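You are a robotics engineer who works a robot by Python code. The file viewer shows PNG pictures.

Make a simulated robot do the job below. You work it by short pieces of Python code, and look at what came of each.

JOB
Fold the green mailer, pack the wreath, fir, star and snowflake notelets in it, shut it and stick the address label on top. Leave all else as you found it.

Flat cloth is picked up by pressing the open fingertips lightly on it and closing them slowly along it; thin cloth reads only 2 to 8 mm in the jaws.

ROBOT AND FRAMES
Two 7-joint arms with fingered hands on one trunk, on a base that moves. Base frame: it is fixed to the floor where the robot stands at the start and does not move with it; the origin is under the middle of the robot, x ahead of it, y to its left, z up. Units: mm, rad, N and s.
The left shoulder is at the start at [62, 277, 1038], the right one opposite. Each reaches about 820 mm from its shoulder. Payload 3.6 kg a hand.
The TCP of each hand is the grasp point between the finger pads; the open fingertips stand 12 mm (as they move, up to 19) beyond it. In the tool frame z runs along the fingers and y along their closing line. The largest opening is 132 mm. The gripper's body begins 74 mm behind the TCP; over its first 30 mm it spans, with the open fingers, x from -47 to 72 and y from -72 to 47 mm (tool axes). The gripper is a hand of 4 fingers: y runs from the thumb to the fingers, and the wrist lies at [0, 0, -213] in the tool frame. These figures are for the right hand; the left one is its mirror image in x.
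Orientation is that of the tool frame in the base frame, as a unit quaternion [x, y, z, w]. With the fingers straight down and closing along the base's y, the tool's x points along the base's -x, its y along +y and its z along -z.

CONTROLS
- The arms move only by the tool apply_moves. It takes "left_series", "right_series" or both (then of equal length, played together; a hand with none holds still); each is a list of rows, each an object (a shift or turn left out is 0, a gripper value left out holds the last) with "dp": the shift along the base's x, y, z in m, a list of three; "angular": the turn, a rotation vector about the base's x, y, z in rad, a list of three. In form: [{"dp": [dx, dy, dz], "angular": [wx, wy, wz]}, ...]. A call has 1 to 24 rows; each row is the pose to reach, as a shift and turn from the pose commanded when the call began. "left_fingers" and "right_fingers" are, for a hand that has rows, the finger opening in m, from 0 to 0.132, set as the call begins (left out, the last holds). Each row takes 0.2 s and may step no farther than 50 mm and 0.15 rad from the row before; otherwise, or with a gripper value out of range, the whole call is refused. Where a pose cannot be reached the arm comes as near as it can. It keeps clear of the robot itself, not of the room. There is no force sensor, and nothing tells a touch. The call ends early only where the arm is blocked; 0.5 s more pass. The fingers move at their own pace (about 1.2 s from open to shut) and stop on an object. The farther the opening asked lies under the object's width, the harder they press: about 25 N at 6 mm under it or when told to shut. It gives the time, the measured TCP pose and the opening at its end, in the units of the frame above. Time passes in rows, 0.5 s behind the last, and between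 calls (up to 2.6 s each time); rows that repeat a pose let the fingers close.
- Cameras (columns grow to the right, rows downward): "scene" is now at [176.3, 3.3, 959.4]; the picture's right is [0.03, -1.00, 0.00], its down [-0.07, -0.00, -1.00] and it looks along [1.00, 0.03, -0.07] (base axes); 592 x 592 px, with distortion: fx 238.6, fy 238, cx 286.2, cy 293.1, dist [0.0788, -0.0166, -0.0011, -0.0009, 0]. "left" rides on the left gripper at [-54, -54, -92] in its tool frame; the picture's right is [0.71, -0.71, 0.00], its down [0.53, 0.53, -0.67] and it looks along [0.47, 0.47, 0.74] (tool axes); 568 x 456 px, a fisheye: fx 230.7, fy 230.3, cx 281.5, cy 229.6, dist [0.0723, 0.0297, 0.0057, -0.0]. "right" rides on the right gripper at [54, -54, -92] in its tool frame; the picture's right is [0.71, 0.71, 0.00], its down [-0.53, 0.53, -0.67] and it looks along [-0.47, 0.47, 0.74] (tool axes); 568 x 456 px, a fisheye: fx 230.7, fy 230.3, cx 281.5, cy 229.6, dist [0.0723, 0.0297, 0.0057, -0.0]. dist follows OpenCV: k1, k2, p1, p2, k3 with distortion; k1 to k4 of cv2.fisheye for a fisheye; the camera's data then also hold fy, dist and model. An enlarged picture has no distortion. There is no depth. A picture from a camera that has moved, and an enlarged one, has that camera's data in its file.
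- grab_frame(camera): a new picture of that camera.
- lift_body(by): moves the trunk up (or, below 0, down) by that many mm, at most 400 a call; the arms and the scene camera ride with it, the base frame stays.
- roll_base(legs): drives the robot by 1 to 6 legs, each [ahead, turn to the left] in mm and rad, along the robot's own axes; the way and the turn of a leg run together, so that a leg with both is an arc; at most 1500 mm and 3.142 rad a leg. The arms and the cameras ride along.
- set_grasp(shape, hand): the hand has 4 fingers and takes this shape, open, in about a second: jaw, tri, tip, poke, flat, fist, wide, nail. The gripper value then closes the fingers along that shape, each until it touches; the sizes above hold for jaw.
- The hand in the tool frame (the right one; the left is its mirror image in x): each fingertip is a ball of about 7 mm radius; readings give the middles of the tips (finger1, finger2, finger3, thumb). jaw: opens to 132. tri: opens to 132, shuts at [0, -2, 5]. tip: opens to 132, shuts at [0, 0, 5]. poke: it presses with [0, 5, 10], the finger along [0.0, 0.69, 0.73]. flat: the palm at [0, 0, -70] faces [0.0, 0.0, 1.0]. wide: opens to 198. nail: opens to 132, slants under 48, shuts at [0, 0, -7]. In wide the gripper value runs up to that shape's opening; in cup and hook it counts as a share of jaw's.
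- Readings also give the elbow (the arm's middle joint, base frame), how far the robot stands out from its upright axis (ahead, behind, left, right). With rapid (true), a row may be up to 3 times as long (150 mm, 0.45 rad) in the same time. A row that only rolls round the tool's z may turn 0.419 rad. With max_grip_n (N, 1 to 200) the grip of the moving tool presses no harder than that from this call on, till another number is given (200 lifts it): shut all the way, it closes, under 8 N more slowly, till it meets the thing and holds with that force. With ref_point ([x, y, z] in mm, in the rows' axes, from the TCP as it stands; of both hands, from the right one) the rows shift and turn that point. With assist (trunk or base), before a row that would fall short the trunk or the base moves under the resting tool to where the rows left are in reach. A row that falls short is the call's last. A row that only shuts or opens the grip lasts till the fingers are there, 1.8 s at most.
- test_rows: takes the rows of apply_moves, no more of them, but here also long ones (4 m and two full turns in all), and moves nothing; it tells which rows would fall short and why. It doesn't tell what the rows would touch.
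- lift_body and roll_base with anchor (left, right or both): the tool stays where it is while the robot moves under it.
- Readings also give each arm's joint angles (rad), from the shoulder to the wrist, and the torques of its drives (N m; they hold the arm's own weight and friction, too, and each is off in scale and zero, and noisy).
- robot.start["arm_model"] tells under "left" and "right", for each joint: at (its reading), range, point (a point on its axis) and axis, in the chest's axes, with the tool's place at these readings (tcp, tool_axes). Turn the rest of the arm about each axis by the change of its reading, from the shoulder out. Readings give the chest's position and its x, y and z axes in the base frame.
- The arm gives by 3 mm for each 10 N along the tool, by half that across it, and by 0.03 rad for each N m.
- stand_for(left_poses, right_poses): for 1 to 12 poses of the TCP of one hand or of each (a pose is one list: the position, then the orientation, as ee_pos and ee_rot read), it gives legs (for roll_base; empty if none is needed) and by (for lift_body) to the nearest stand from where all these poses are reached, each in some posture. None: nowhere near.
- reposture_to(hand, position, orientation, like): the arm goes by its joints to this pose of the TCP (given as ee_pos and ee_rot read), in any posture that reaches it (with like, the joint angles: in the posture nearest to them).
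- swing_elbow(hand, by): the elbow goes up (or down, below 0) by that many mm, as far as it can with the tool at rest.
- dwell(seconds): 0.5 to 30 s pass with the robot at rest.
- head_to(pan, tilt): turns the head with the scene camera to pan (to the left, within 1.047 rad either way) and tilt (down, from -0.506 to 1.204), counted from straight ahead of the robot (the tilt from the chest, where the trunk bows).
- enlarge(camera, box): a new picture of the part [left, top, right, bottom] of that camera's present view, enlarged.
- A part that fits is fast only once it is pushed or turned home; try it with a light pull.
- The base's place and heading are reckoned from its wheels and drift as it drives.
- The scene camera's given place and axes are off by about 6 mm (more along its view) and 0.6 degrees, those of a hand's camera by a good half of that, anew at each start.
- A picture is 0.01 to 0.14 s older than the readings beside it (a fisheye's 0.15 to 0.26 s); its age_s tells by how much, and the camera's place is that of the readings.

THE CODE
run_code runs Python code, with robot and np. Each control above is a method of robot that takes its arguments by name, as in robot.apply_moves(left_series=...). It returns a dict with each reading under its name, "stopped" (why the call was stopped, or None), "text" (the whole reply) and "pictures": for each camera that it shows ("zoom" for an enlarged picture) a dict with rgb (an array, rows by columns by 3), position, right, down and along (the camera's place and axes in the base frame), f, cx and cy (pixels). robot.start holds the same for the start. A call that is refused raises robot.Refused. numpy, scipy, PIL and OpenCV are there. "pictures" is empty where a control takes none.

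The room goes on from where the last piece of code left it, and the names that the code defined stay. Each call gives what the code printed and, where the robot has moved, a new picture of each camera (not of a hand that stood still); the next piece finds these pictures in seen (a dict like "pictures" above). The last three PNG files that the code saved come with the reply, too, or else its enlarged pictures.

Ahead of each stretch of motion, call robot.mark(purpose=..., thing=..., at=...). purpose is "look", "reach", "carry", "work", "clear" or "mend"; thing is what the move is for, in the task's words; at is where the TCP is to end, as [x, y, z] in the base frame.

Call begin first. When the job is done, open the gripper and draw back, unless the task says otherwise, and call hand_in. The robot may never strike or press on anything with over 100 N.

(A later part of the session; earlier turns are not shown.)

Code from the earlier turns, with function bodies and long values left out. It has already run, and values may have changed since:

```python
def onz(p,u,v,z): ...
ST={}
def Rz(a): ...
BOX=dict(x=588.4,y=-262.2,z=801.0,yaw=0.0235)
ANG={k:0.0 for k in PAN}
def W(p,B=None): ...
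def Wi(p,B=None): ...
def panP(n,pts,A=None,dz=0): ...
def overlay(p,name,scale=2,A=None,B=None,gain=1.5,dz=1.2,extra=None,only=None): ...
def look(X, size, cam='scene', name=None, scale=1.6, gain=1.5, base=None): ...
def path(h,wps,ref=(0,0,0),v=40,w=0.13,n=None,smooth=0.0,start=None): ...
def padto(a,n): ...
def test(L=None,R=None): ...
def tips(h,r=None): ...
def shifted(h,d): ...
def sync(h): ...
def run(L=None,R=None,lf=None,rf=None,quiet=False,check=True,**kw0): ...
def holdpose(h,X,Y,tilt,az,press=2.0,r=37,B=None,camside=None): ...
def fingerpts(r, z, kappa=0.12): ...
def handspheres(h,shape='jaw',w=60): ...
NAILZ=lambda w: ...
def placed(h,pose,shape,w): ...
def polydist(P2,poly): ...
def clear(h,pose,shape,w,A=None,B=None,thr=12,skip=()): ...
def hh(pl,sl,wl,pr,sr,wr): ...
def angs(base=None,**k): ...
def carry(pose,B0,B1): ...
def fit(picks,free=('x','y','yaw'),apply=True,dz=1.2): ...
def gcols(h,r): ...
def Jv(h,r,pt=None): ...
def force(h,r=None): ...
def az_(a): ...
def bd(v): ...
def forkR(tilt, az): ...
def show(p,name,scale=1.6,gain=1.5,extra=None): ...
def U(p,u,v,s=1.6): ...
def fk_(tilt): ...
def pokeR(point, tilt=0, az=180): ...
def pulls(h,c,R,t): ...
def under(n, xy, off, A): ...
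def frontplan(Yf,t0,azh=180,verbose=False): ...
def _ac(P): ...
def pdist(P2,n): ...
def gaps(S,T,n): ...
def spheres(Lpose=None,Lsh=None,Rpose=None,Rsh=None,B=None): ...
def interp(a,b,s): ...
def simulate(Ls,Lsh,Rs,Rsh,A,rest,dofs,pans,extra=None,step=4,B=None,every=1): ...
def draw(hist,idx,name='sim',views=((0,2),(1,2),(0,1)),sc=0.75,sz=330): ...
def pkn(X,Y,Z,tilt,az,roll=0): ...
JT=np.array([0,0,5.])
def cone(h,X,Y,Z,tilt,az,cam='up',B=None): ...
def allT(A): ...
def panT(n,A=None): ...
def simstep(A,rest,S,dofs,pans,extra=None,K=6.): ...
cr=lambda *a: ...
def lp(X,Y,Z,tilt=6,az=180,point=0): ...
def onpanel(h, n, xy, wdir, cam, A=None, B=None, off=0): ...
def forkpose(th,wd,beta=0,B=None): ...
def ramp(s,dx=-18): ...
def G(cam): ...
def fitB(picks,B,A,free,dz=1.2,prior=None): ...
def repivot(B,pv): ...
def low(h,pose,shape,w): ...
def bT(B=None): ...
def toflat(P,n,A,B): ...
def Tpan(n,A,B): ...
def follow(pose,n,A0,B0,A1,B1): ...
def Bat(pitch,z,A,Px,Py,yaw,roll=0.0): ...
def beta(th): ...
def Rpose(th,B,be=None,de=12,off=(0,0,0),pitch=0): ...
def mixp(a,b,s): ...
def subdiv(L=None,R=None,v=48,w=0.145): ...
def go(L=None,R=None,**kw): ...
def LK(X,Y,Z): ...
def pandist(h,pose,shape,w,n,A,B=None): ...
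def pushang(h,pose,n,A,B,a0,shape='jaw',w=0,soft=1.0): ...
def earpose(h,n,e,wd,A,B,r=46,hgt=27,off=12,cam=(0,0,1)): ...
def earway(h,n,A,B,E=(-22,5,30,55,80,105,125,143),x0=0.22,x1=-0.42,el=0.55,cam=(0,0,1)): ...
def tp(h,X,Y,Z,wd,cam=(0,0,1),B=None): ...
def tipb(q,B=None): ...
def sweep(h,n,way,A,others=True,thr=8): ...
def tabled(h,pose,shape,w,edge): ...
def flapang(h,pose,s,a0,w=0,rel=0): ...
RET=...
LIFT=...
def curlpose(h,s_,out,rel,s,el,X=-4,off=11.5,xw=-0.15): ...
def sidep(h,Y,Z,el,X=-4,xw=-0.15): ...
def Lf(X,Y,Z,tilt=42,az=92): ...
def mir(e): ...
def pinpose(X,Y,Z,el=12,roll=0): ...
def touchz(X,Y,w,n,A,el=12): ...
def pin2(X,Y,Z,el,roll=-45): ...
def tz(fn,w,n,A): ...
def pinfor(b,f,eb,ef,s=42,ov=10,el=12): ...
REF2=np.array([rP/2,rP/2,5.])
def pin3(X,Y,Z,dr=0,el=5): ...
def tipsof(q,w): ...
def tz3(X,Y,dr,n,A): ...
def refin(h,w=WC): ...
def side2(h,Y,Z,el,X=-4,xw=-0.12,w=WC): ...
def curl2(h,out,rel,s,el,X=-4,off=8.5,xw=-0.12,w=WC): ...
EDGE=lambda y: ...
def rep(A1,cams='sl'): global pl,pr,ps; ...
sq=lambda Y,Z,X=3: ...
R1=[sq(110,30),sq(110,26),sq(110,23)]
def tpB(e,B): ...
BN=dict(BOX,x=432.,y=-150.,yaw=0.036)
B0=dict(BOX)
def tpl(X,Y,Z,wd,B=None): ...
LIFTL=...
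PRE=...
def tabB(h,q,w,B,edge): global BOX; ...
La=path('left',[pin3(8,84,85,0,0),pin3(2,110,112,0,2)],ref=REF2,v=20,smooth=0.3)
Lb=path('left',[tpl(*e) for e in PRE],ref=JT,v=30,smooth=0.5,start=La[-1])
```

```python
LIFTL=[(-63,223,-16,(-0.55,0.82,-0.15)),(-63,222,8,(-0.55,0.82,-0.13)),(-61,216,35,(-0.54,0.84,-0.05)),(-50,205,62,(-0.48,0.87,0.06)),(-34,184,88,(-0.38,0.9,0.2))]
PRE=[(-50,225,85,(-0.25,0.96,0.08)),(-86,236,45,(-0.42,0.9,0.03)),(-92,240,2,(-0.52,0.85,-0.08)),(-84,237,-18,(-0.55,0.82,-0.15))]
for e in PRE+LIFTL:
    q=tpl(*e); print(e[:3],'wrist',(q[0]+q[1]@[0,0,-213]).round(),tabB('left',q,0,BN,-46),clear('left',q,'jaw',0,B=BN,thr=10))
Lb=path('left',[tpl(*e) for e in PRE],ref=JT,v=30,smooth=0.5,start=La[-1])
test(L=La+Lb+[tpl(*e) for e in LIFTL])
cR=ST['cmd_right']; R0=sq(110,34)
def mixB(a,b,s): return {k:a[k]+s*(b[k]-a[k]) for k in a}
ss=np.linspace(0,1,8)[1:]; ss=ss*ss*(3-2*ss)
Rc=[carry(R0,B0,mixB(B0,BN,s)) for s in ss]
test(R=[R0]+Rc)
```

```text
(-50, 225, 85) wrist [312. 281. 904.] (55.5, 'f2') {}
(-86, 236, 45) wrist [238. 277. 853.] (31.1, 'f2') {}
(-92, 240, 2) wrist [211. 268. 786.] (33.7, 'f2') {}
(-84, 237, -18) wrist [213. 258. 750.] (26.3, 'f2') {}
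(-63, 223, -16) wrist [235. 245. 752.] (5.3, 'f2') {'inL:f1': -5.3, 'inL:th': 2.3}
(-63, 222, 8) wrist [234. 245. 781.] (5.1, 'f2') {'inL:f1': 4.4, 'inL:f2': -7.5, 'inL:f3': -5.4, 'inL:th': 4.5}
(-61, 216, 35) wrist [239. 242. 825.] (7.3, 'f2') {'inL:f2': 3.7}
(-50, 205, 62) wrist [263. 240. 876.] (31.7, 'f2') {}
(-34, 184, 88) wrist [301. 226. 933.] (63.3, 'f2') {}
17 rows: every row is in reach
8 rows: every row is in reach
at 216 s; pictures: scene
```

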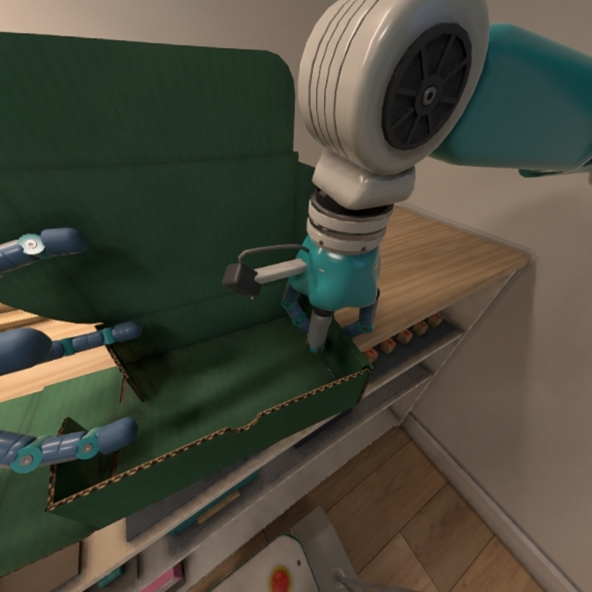

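```python
Lb=path('left',[tpl(*e) for e in PRE[:3]],ref=JT,v=26,smooth=0.5,start=La[-1])
LL=La+Lb; RR=[sq(110,29),R0,R0]+Rc
print(len(LL),len(RR))
n=max(len(LL),len(RR)); Bs=[B0]*3+[mixB(B0,BN,s) for s in ss]; Bs+= [BN]*(n-len(Bs))
for i,(q,B) in enumerate(zip(padto(LL,n),Bs)):
    w=max(0,119-22*(i+1)); print(i,w,clear('left',q,'jaw',w,B=B,thr=10))
robot.mark(purpose='carry',thing='mailer (straight and further onto the table), left hand to the left side wall',at=RR[-1][0].tolist())
r=go(L=LL,R=RR,lf=0)
BOX.update(BN)
ps=look(W([0,40,30]),400,'scene',None); overlay(ps,'s1',1.8,gain=1.7)
pl=G('left'); overlay(pl,'l1',2,gain=1.4)
```

```text
12 10
0 97 {'efL:f3': 3.7, 'ebL:f2': 2.8}
1 75 {}
2 53 {}
3 31 {}
4 9 {}
5 0 {}
6 0 {}
7 0 {}
8 0 {}
9 0 {}
10 0 {}
11 0 {}
12 rows: every row is in reach
left pos [329.7, 90.0, 803.8] err [ 1.  -0.7  1.2] rot err [-0.0, 0.003, -0.0] w 28.2 elbow [-29.8, 357.4, 920.6] 
   q [-0.559, 0.311, -0.44, 1.847, -0.96, 0.766, -3.005] tau [-1.8, 1.2, -1.67, 4.32, 0.31, 0.29, 0.02] 
   tips tool [[-21.4, -0.4, 5.4], [0.3, 20.8, 6.0], [20.9, 0.6, 5.3], [-0.3, -22.6, 5.6]] 
   tips box [[-82.3, 157.5, 18.6], [-80.8, 154.9, -11.6], [-103.9, 137.7, -11.9], [-106.3, 138.6, 19.4]]
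right pos [437.9, -261.0, 839.8] err [-0.8 -1.2 -0.2] rot err [-0.006, -0.0, 0.002] w 29.0 elbow [304.0, -523.4, 1072.6] 
   q [0.686, 1.065, -0.998, 2.239, 1.058, -1.534, 1.981] tau [12.07, 6.33, 6.23, 0.67, -0.04, 0.13, -0.02] 
   tips tool [[13.8, 0.2, 0.9], [-0.5, 12.0, 0.8], [-10.5, 0.4, 0.6], [-0.3, -14.6, 1.5]] 
   tips box [[47.5, -179.1, 38.3], [47.9, -197.7, 38.5], [32.6, -198.3, 37.9], [27.2, -181.0, 36.7]]
t 219.5 chest [108.6, 0.7, 1180.1] stopped None
at 220 s; pictures: scene, right, left, s1.png, l1.png
```

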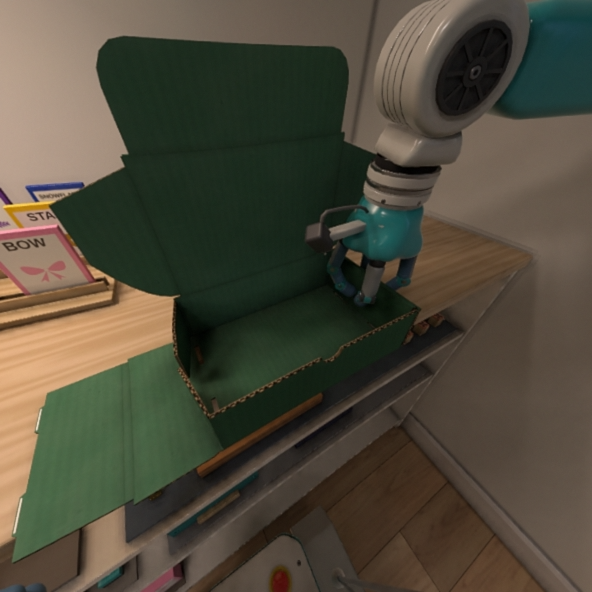

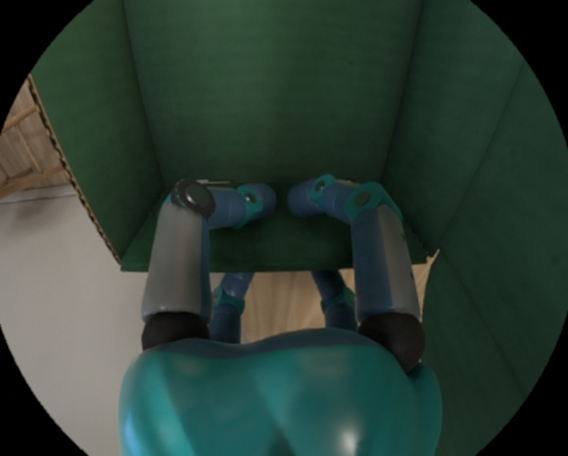

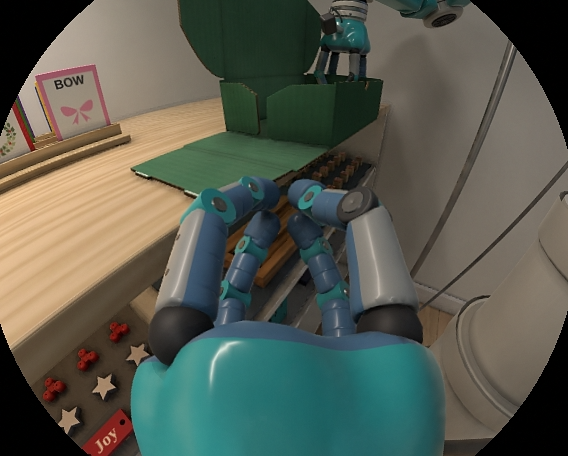

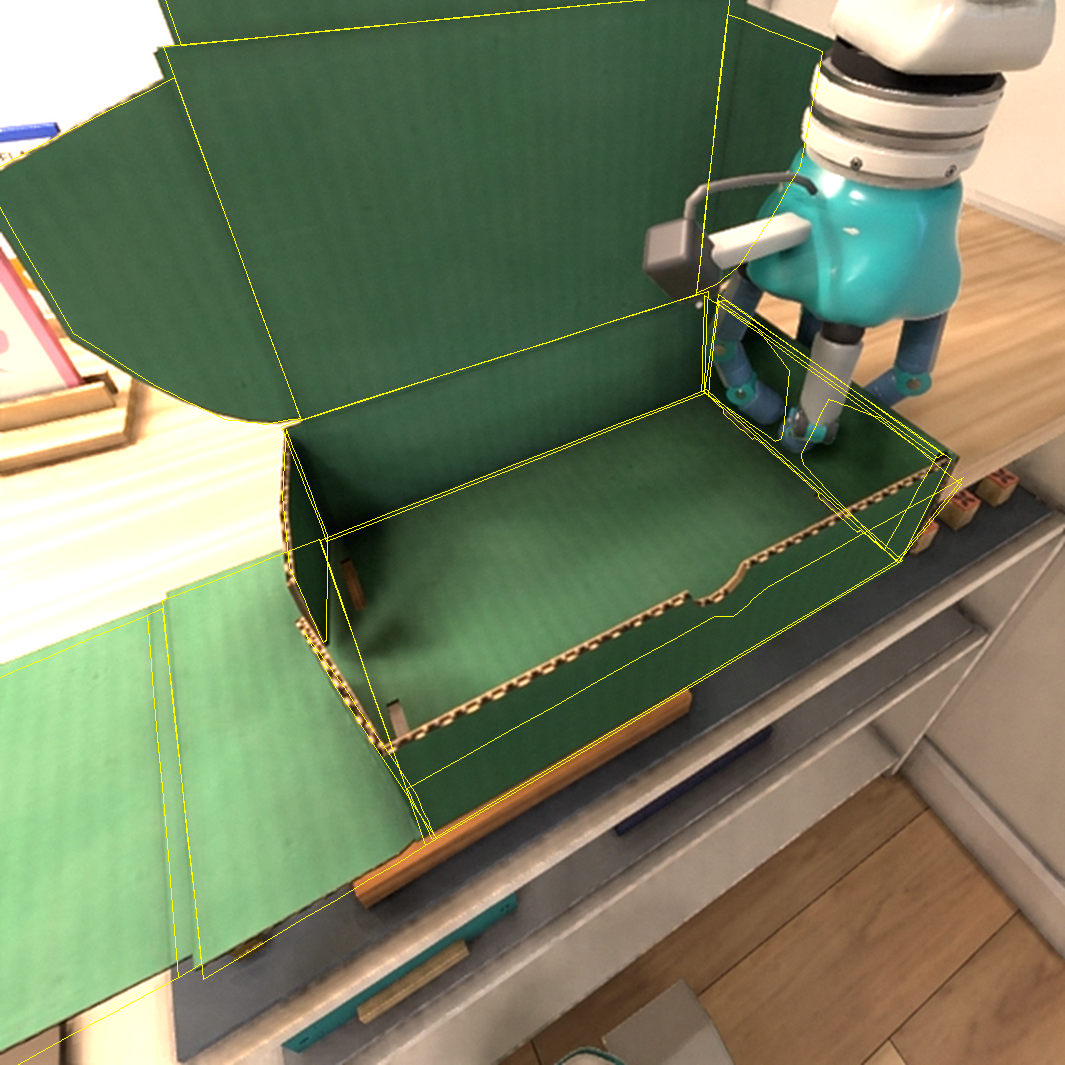

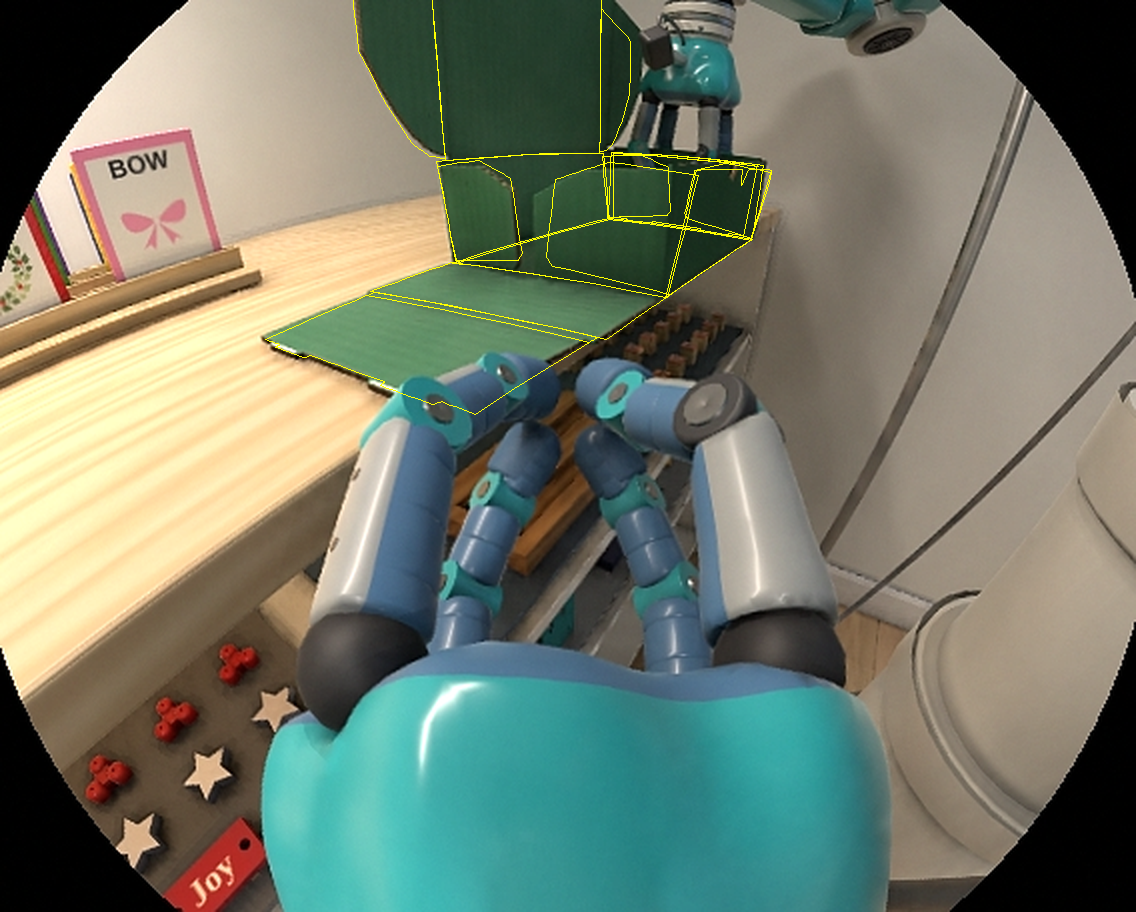

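```python
S=1.8
pk=[(ps,166,596,S,'outL',(72.5,179)),(ps,199,968,S,'outL',(-72,179)),(ps,422,840,S,'outL',(-72,113)),(ps,346,562,S,'base',(52,107)),(ps,359,608,S,'base',(23,107)),(ps,392,702,S,'base',(-23,107)),(ps,386,749,S,'front',(-135.7,110.5),0),(ps,948,459,S,'front',(-135.7,-110.5),0),(ps,286,428,S,'back',(137.4,110.5)),(pl,262,338,2,'inL',(65,247.7)),(ps,956,459,S,'outR',(-72,-179),0)]
B2,A2=fitB(pk,BOX,ANG,['x','y','yaw','front','back']); BOX.update(B2); ANG.update(A2)
hold=lambda Y,Z: sidep('right',Y,Z,92,X=3,xw=-0.02)
R1=[sq(109,34),hold(104,30),hold(96,20),hold(91,9),hold(90,2),hold(90,-1)]
for q,w in zip(R1,(30,50,70,76,76,76)): print(w,clear('right',q,'jaw',w,thr=6))
robot.mark(purpose='work',thing='mailer floor (hold it down)',at=R1[-1][0].tolist())
r=go(R=R1,rf=76)
print(force('right').round(1))
pa=look(W([0,-100,20]),150,'scene','s1',1.6,2.2)
pc=look(W([0,-100,10]),330,'right','r1',1.6,2.2)
```

```text
{'x': 432.9, 'y': -150.1, 'yaw': 0.0224, 'front': 91.6, 'back': 86.4} res mm [1.1 0.  0.4 0.6 1.5 0.9 1.1 2.5 0.1 0.8 1. ]
30 {'efR:f3': 5.6, 'ebR:f2': 5.6, 'outR:f2': 3.1, 'outR:f3': 3.1, 'inR:f1': 5.1, 'inR:th': 5.1}
50 {'outR:f2': 5.1, 'outR:f3': 5.1}
70 {'outR:f2': 4.2, 'outR:f3': 4.2}
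76 {'base:f1': 0.0, 'base:f3': 5.1, 'base:th': -1.2, 'efR:f3': 3.8, 'ebR:f2': 3.8, 'outR:f2': 1.3, 'outR:f3': 1.3, 'spR:f2': 2.3, 'spR:f3': 2.1}
76 {'base:f1': -7.0, 'base:f2': 1.0, 'base:f3': 0.7, 'base:th': -8.2, 'efR:f3': 2.8, 'ebR:f2': 2.3, 'outR:f2': -2.0, 'outR:f3': -2.5, 'spR:f2': -2.0, 'spR:f3': -2.5, 'inR:f2': 3.6, 'inR:f3': 3.3}
76 {'base:f1': -7.0, 'base:f2': 0.3, 'base:f3': 0.3, 'base:th': -7.8, 'efR:f3': 2.1, 'ebR:f2': 0.7, 'outR:f2': -2.8, 'outR:f3': -2.8, 'spR:f2': -2.8, 'spR:f3': -2.8, 'spR:body': 5.5, 'inR:f2': 2.1, 'inR:f3': 1.4, 'inR:body': 5.5}
6 rows: every row is in reach
right pos [436.3, -240.9, 814.5] err [-1.5 -1.   9.5] rot err [0.013, 0.001, 0.008] w 70.9 elbow [316.8, -498.3, 1051.6] 
   q [0.693, 0.958, -1.051, 2.161, 1.012, -1.562, 2.002] tau [4.87, 2.01, 1.48, -1.25, -0.39, 1.62, 0.08] 
   tips tool [[41.0, -0.6, 3.4], [-0.6, 45.6, 6.6], [-43.8, -0.7, 4.2], [0.2, -38.7, 3.8]] 
   tips box [[29.7, -61.2, 10.0], [33.6, -123.4, 8.3], [-29.8, -121.7, 9.4], [-26.0, -63.7, 8.6]]
t 222.0 chest [107.2, -0.0, 1181.7] stopped None
[-5.  -6.3 25. ]
at 222 s; pictures: scene, right, left, s1.png, r1.png
```

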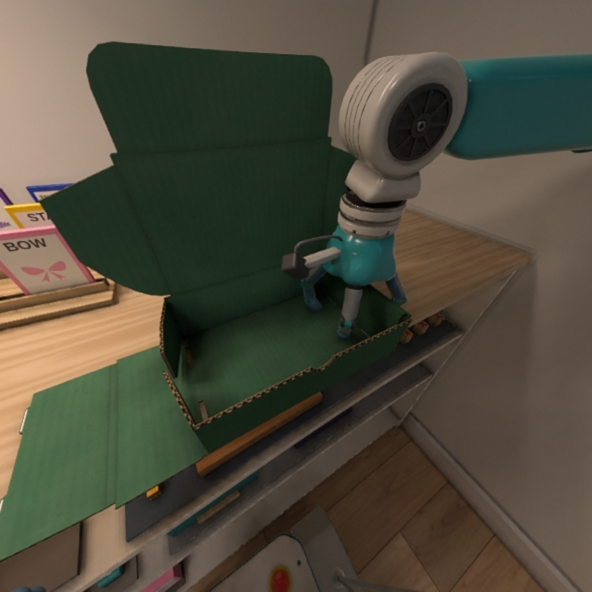

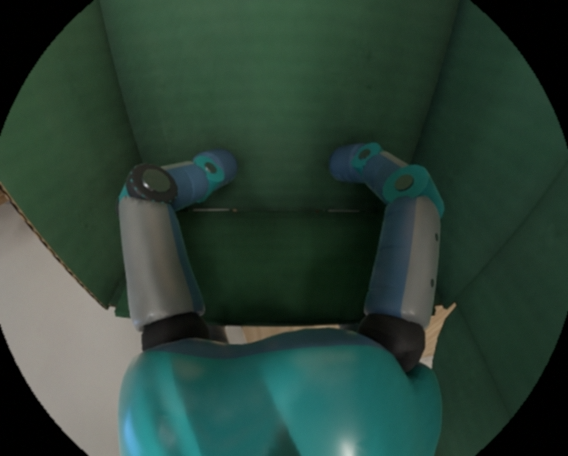

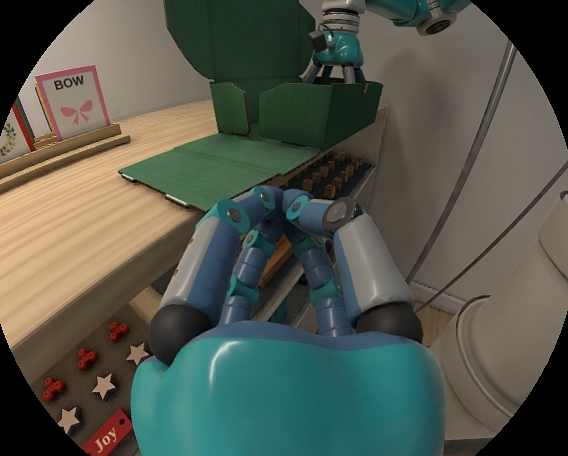

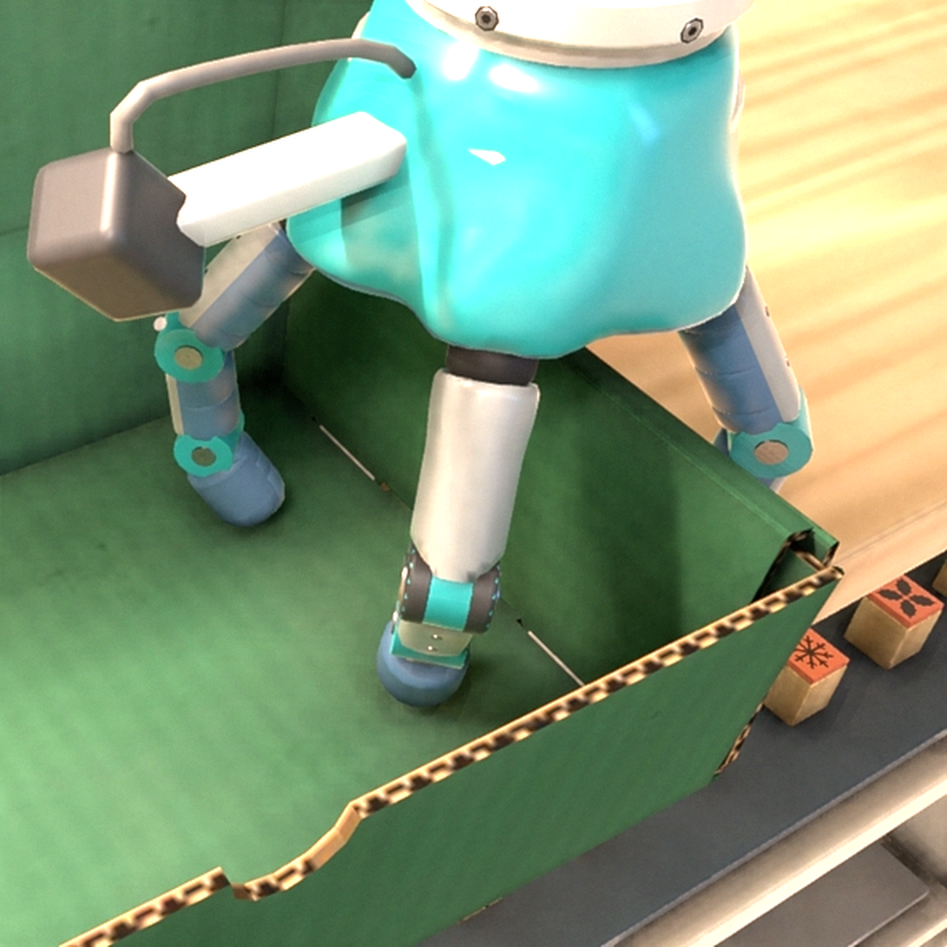

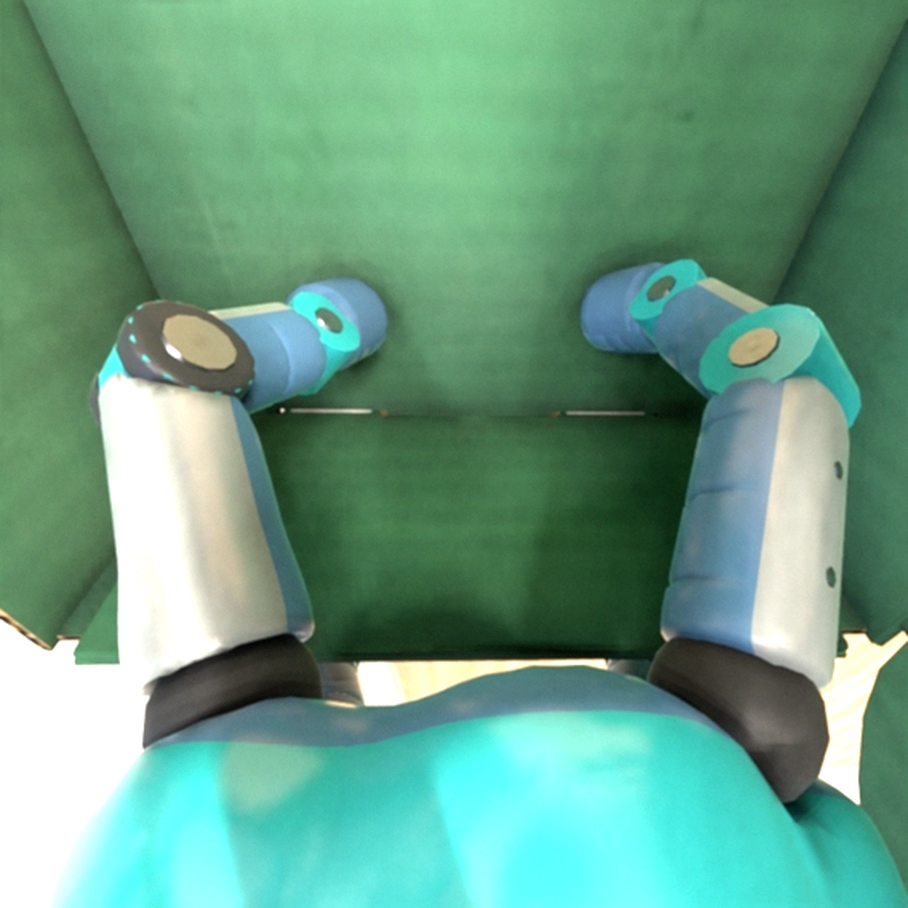

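```python
B1=dict(BOX,y=BOX['y']+6); A1=angs(front=85,back=82)
ps=look(W([0,70,30]),440,'scene',None); overlay(ps,'s1',1.8,gain=1.5,B=B1,A=A1)
pl=look(W([0,150,30]),230,'left',None); overlay(pl,'l1',1.8,gain=1.5,B=B1,A=A1)
```

```text
at 222 s; pictures: s1.png, l1.png
```

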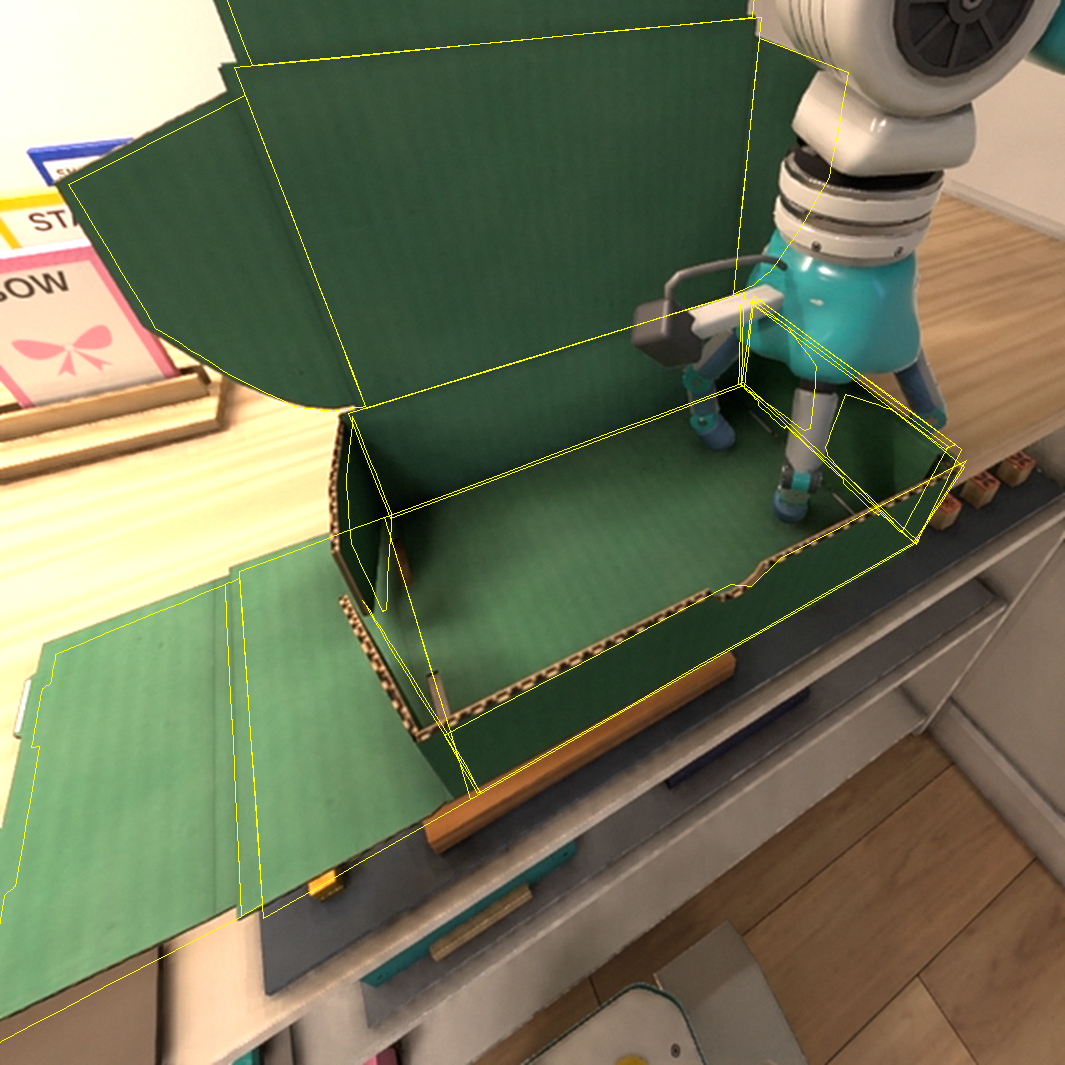

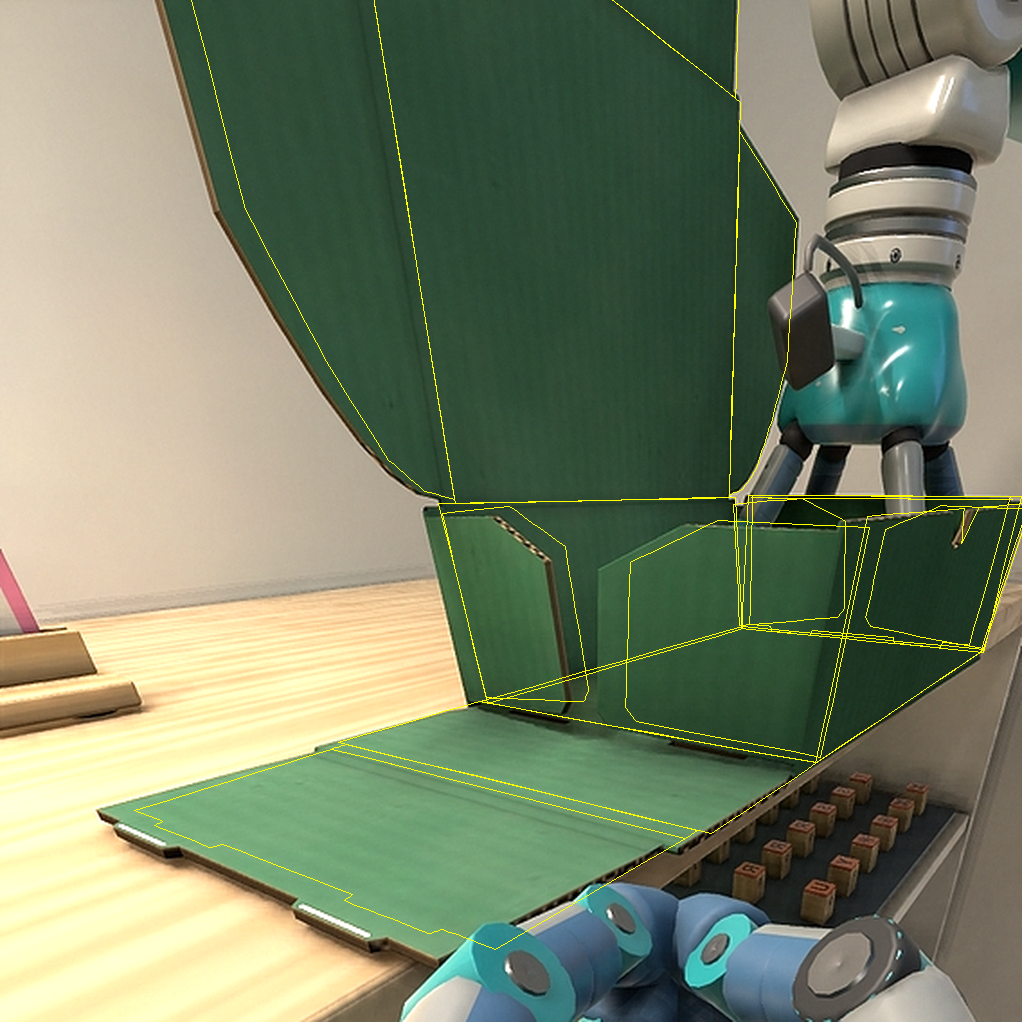

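```python
S=1.8
pk=[(ps,229,568,S,'outL',(72.5,179)),(ps,44,643,S,'inL',(65,247.7)),(ps,250,911,S,'outL',(-72,179)),(ps,433,675,S,'base',(-23,107)),(ps,420,738,S,'front',(-135.7,110.5),0),(ps,342,413,S,'back',(137.4,110.5)),(ps,957,469,S,'front',(-135.7,-110.5),0),
(pl,99,809,S,'inL',(65,247.7)),(pl,440,961,S,'inL',(-65,247.7)),(pl,315,747,S,'outL',(72.5,179)),(pl,673,850,S,'outL',(-72,179)),(pl,424,508,S,'back',(137.4,110.5),0),(pl,217,212,S,'dL',(198,158),0),(pl,598,569,S,'efL',(-118.4,177),0),(pl,550,562,S,'ebL',(118.4,177),0),(ps,55,183,S,'dL',(249.5,158)),(ps,221,64,S,'lid',(276,102.8)),(ps,345,598,S,'efL',(-118.4,177),0),(ps,333,546,S,'ebL',(118.4,177),0)]
B2,A2=fitB(pk,B1,A1,['x','y','yaw','front','back','lid','dL','efL','ebL']); BOX.update(B2); ANG.update(A2)
eX=lambda Y:(lambda P:EDGE(P[1])-P[0])(W([0,Y,0]))
print('edge',eX(230),'dust flap X',panP('dL',[(171,144),(198,158),(149,128.7)],dz=1.3).round(1), 'ear tops',panP('efL',[(-131,151.5)])[0].round(1),panP('ebL',[(131.5,152)])[0].round(1))
print(tipb(ST['cmd_left']).round(1))
```

```text
{'x': 434.3, 'y': -138.5, 'yaw': 0.0012, 'front': 86.1, 'back': 84.0, 'lid': 4.2, 'dL': -1.3, 'efL': 77.5, 'ebL': 78.4} res mm [0.6 1.3 3.3 1.6 1.5 1.5 0.4 1.2 0.9 1.7 2.9 1.5 0.7 1.7 1.8 0.8 0.6 0.8 1.2]
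edge -56.77094727275653 dust flap X [[ 79.5 144.   98.6]
 [ 80.7 158.  125.6]
 [ 78.5 128.7  76.7]] ear tops [-36.1 119.3  61.6] [ 37.8 118.9  63.4]
[-102.7  225.1    2. ]
at 222 s; pictures: none, as the robot has not moved
```

```python
pl2=look(W([-60,250,0]),150,'left','l1',1.6,1.0)
pf=G('left')
for u,v in [(420,965),(335,1018)]: print(Wi(onz(pl,(u+.5)/1.8-.5,(v+.5)/1.8-.5,799.7)).round(1))
```

```text
[-60.6 249.6  -1.3]
[-61.6 268.5  -1.3]
at 222 s; pictures: l1.png
```

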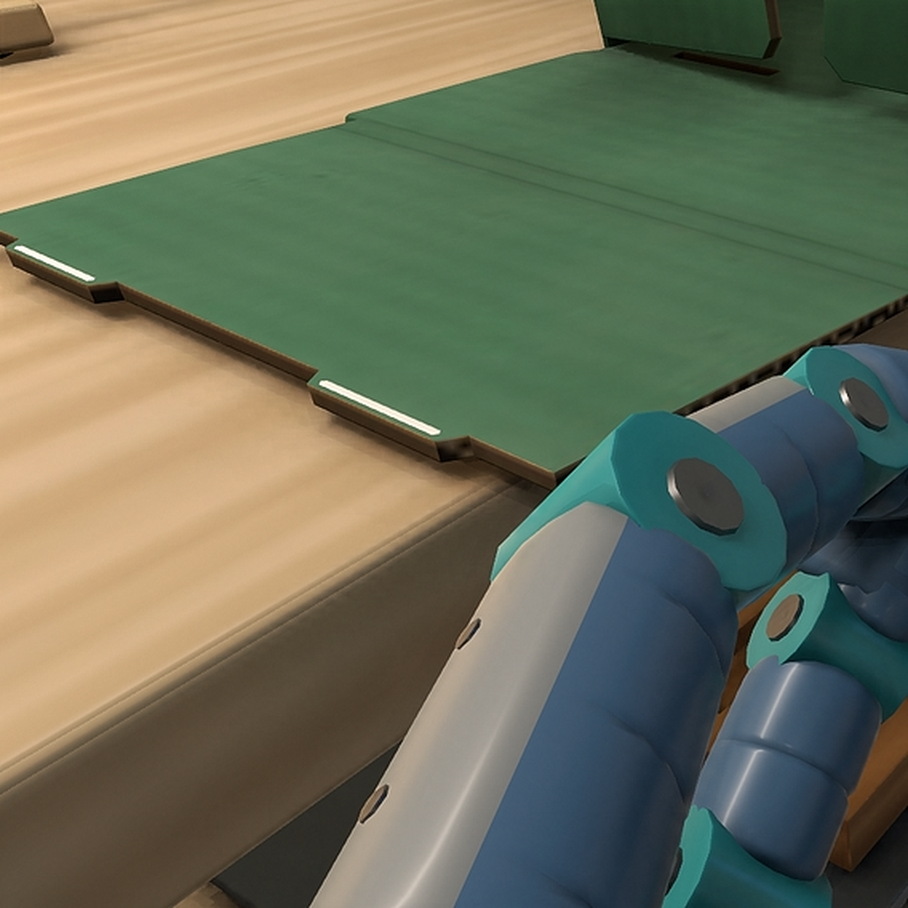

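```python
B0=dict(BOX); cR=ST['cmd_right']; P0=W([3,-85,0])
yaw=B0['yaw']+0.015; t=P0+np.array([-13,0,0])-Rz(yaw)@np.array([3,-85,0]); B1=dict(B0,x=t[0],y=t[1],yaw=yaw)
up=lambda q,d:(q[0]+[0,0,d],q[1])
RR=[up(cR,3)]+[up(carry(cR,B0,mixB(B0,B1,s)),3) for s in (0.3,0.7,1.1)]+[carry(cR,B0,B1)]
LL=path('left',[tpl(-88,238,-25,(-0.55,0.82,-0.15),B1)],ref=JT,n=4)
robot.mark(purpose='carry',thing='mailer (left flap over the table edge)',at=RR[-1][0].tolist())
r=go(L=LL,R=RR)
BOX.update(B1); print(force('right').round(1))
ps=look(W([0,70,30]),440,'scene',None); overlay(ps,'s1',1.8,gain=1.5)
pl=look(W([0,170,20]),230,'left',None); overlay(pl,'l1',1.8,gain=1.3)
```

```text
5 rows: every row is in reach
left pos [326.3, 103.4, 776.8] err [0.9 1.3 1.6] rot err [-0.003, -0.001, -0.002] w 0.0 elbow [-30.7, 278.1, 911.9] 
   q [-0.595, 0.03, -0.169, 1.653, -1.129, 1.14, -3.012] tau [-2.37, -0.4, -2.32, 3.56, 0.48, 0.31, -0.04] 
   tips tool [[-5.3, -0.3, 5.8], [0.1, 4.8, 5.0], [5.6, 0.3, 4.5], [0.0, -4.6, 4.7]] 
   tips box [[-101.9, 239.8, -19.4], [-101.9, 239.4, -26.9], [-108.0, 235.7, -27.6], [-108.1, 236.8, -20.3]]
right pos [423.2, -241.1, 810.7] err [-1.9 -1.2  5.7] rot err [0.011, 0.0, -0.004] w 39.9 elbow [313.8, -501.7, 1047.7] 
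   q [0.668, 0.963, -1.066, 2.197, 0.981, -1.562, 2.028] tau [8.23, 4.2, 3.33, -0.37, -0.28, 0.54, -0.01] 
   tips tool [[18.4, 0.0, 0.4], [-0.8, 14.7, 0.7], [-14.0, 0.1, -0.2], [-0.2, -15.4, -1.0]] 
   tips box [[1.3, -89.2, 9.2], [-1.1, -113.2, 9.5], [-20.8, -112.9, 9.9], [-22.7, -92.2, 10.2]]
t 223.6 chest [107.4, 0.5, 1182.7] stopped None
[-3.  -1.8 12.9]
at 224 s; pictures: scene, right, left, s1.png, l1.png
```

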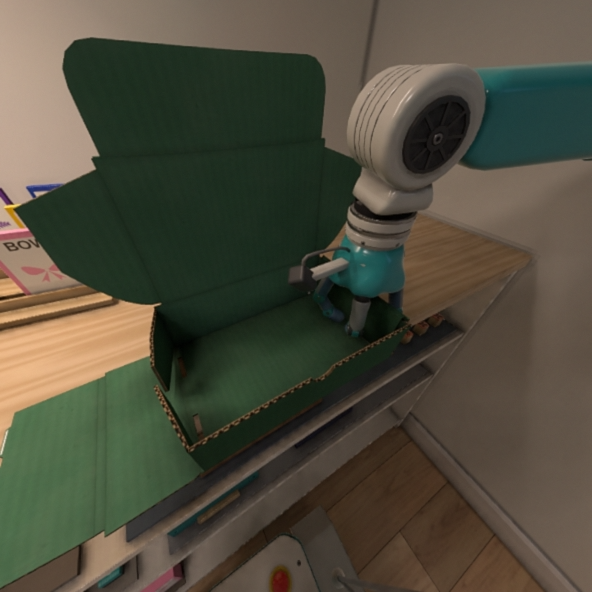

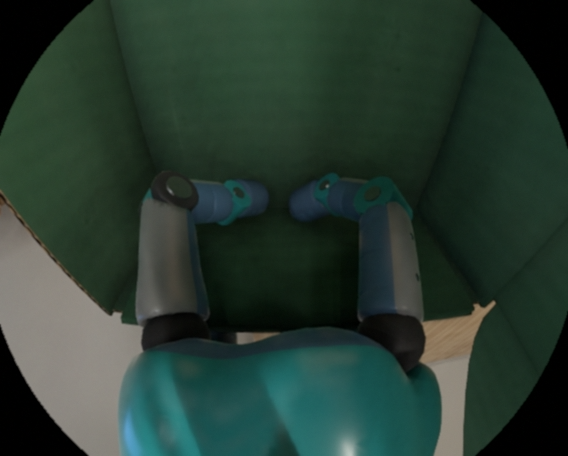

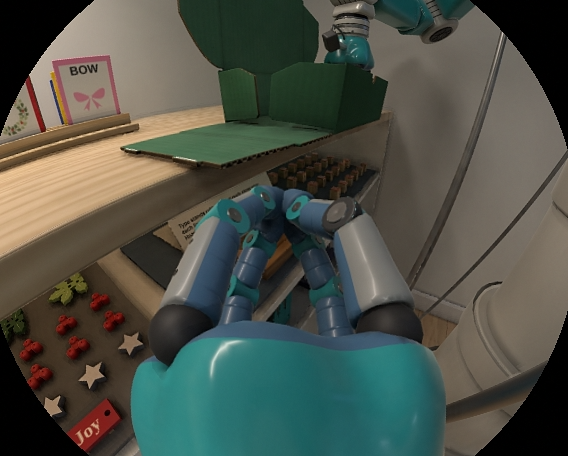

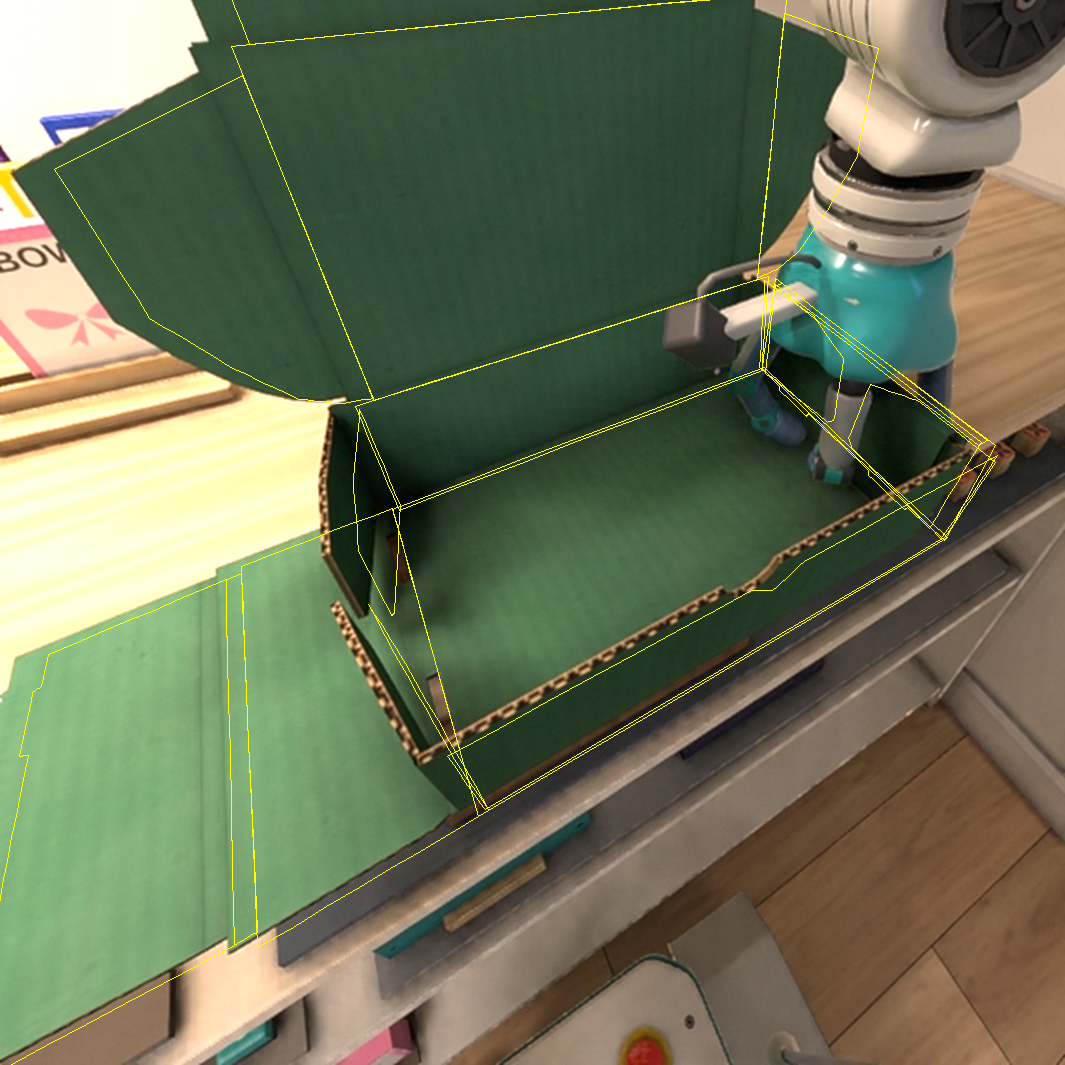

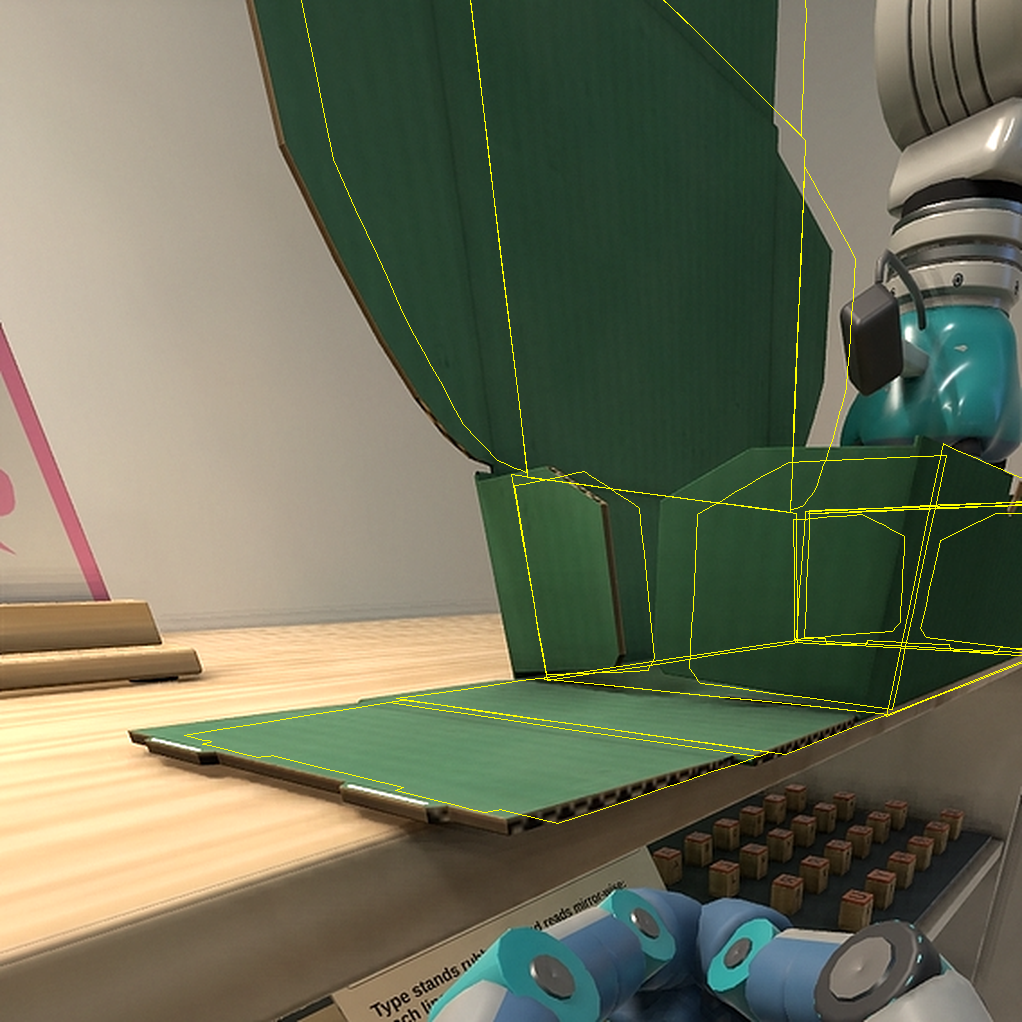

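```python
S=1.8
pk=[(ps,217,569,S,'outL',(72.5,179)),(ps,15,657,S,'inL',(65,247.7)),(ps,229,953,S,'outL',(-72,179)),(ps,434,676,S,'base',(-23,107)),(ps,420,759,S,'front',(-135.7,110.5),0),(ps,331,404,S,'back',(137.4,110.5)),
(pl,130,730,S,'inL',(65,247.7)),(pl,512,818,S,'inL',(-65,247.7)),(pl,360,701,S,'outL',(72.5,179)),(pl,477,473,S,'back',(137.4,110.5),0),(pl,282,146,S,'dL',(198,158),0),(pl,660,497,S,'efL',(-118.4,177),0),(pl,605,503,S,'ebL',(118.4,177),0),(ps,14,173,S,'dL',(249.5,158)),(ps,190,44,S,'lid',(276,102.8)),(ps,336,605,S,'efL',(-118.4,177),0),(ps,325,553,S,'ebL',(118.4,177),0),(ps,744,277,S,'lid',(137.4,-102.8)),(ps,752,584,S,'front',(-125,0),0)]
B2,A2=fitB(pk,BOX,ANG,['x','y','yaw','front','back','lid','dL','efL','ebL']); BOX.update(B2); ANG.update(A2)
Pe=W([-60.6,249.6,0],B0); print('table edge',Wi(Pe).round(1),Wi(tips('right')).round(1),tipb(ST['cmd_right']).round(1),tipb(ST['cmd_left']).round(1))
pr=G('right'); overlay(pr,'r1',1.6,gain=1.8)
```

```text
{'x': 426.7, 'y': -130.2, 'yaw': 0.0281, 'front': 84.9, 'back': 84.5, 'lid': 4.7, 'dL': -2.7, 'efL': 76.7, 'ebL': 77.4} res mm [0.9 2.  1.6 0.8 0.7 1.  2.5 2.1 1.1 1.  1.1 2.9 1.5 0.9 1.3 0.8 0.3 4.3 2.4]
table edge [-46.4 242.7   0. ] [[   6.4  -97.7    9.2]
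 [   3.3 -121.7    9.5]
 [ -16.4 -120.8    9.9]
 [ -17.7 -100.    10.2]] [  -4.6 -109.7   -1. ] [-92.  230.9 -25. ]
at 224 s; pictures: r1.png
```

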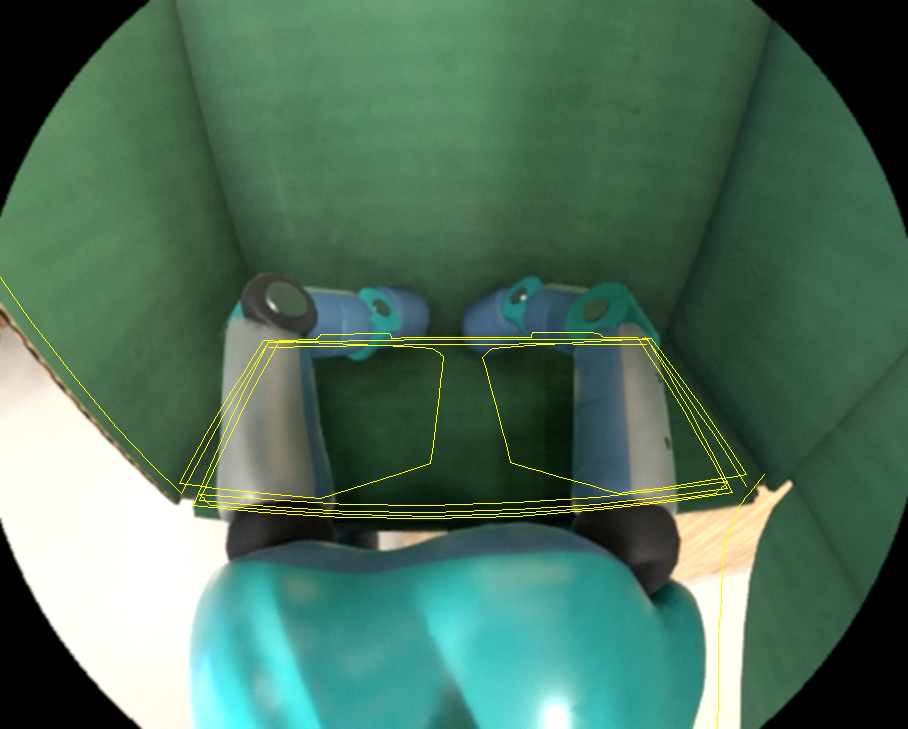

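```python
hold=lambda Y,Z,X=8: sidep('right',Y,Z,91,X=X,xw=-0.02)
RR=[hold(109.7,10,-4),hold(109.7,15,-4),hold(109,16,-3),hold(105,16,1),hold(99,13,6),hold(98,5),hold(98,-1)]
print(clear('right',hold(98,8.5),'jaw',84,thr=10))
LIFTL=[(-64,223,-23,(-0.55,0.82,-0.15)),(-64,222,6,(-0.55,0.82,-0.13)),(-62,216,35,(-0.54,0.84,-0.05)),(-50,205,62,(-0.48,0.87,0.06)),(-34,184,88,(-0.38,0.9,0.2))]
tpl=lambda X,Y,Z,wd,B=None: tp('left',X,Y,Z,wd,B=B)
for e in LIFTL[:3]: print(tabled('left',tpl(*e),'jaw',0,-46.4),clear('left',tpl(*e),'jaw',0,thr=8))
LL=path('left',[tpl(*LIFTL[0])],ref=JT,n=4); LL=[ST['cmd_left']]*3+LL
robot.mark(purpose='reach',thing='left side wall of the mailer (right hand holds the floor)',at=LL[-1][0].tolist())
r=go(L=LL,R=RR,rf=84)
print(force('right').round(1))
ps=look(W([0,40,30]),440,'scene',None); overlay(ps,'s1',1.8,gain=1.5)
pl=look(W([0,200,10]),260,'left',None); overlay(pl,'l1',1.8,gain=1.3)
```

```text
{'base:f1': 0.1, 'base:th': -1.3, 'outR:f2': 9.4, 'outR:f3': 8.7, 'spR:f2': 9.4, 'spR:f3': 8.7}
(6.0, 'f2') {'inL:f1': 1.3}
(5.7, 'f2') {'inL:f1': 2.4, 'inL:f2': -7.5, 'inL:f3': -6.8, 'inL:th': 2.6}
(7.8, 'f2') {'inL:f2': 3.7}
7 rows: every row is in reach
left pos [353.1, 94.9, 777.7] err [-0.5 -0.   0.5] rot err [-0.002, 0.001, -0.002] w 0.0 elbow [-14.3, 272.9, 902.6] 
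   q [-0.529, 0.014, -0.173, 1.635, -1.147, 1.093, -2.978] tau [-0.65, -0.58, -1.95, 3.62, 0.46, 0.31, 0.04] 
   tips tool [[-5.3, -0.3, 5.8], [0.1, 4.8, 5.0], [5.6, 0.3, 4.5], [0.0, -4.6, 4.7]] 
   tips box [[-61.4, 224.8, -18.5], [-61.4, 224.4, -26.0], [-67.5, 220.8, -26.7], [-67.6, 221.8, -19.4]]
right pos [435.0, -229.1, 815.3] err [-2.3 -1.2 10.3] rot err [0.024, 0.008, 0.009] w 83.8 elbow [321.5, -496.9, 1050.3] 
   q [0.707, 0.942, -1.061, 2.159, 1.028, -1.545, 2.014] tau [4.99, 2.51, 0.76, -1.62, -0.95, 0.92, 0.06] 
   tips tool [[46.9, -0.6, 5.4], [0.2, 48.8, 4.5], [-48.2, 0.3, 5.5], [-0.1, -48.0, 4.6]] 
   tips box [[38.1, -65.2, 9.5], [40.6, -133.1, 10.0], [-27.9, -133.6, 8.1], [-28.7, -65.5, 9.5]]
t 226.3 chest [106.8, -0.7, 1182.2] stopped None
[-5.7 -3.6 25.4]
at 226 s; pictures: scene, right, left, s1.png, l1.png
```

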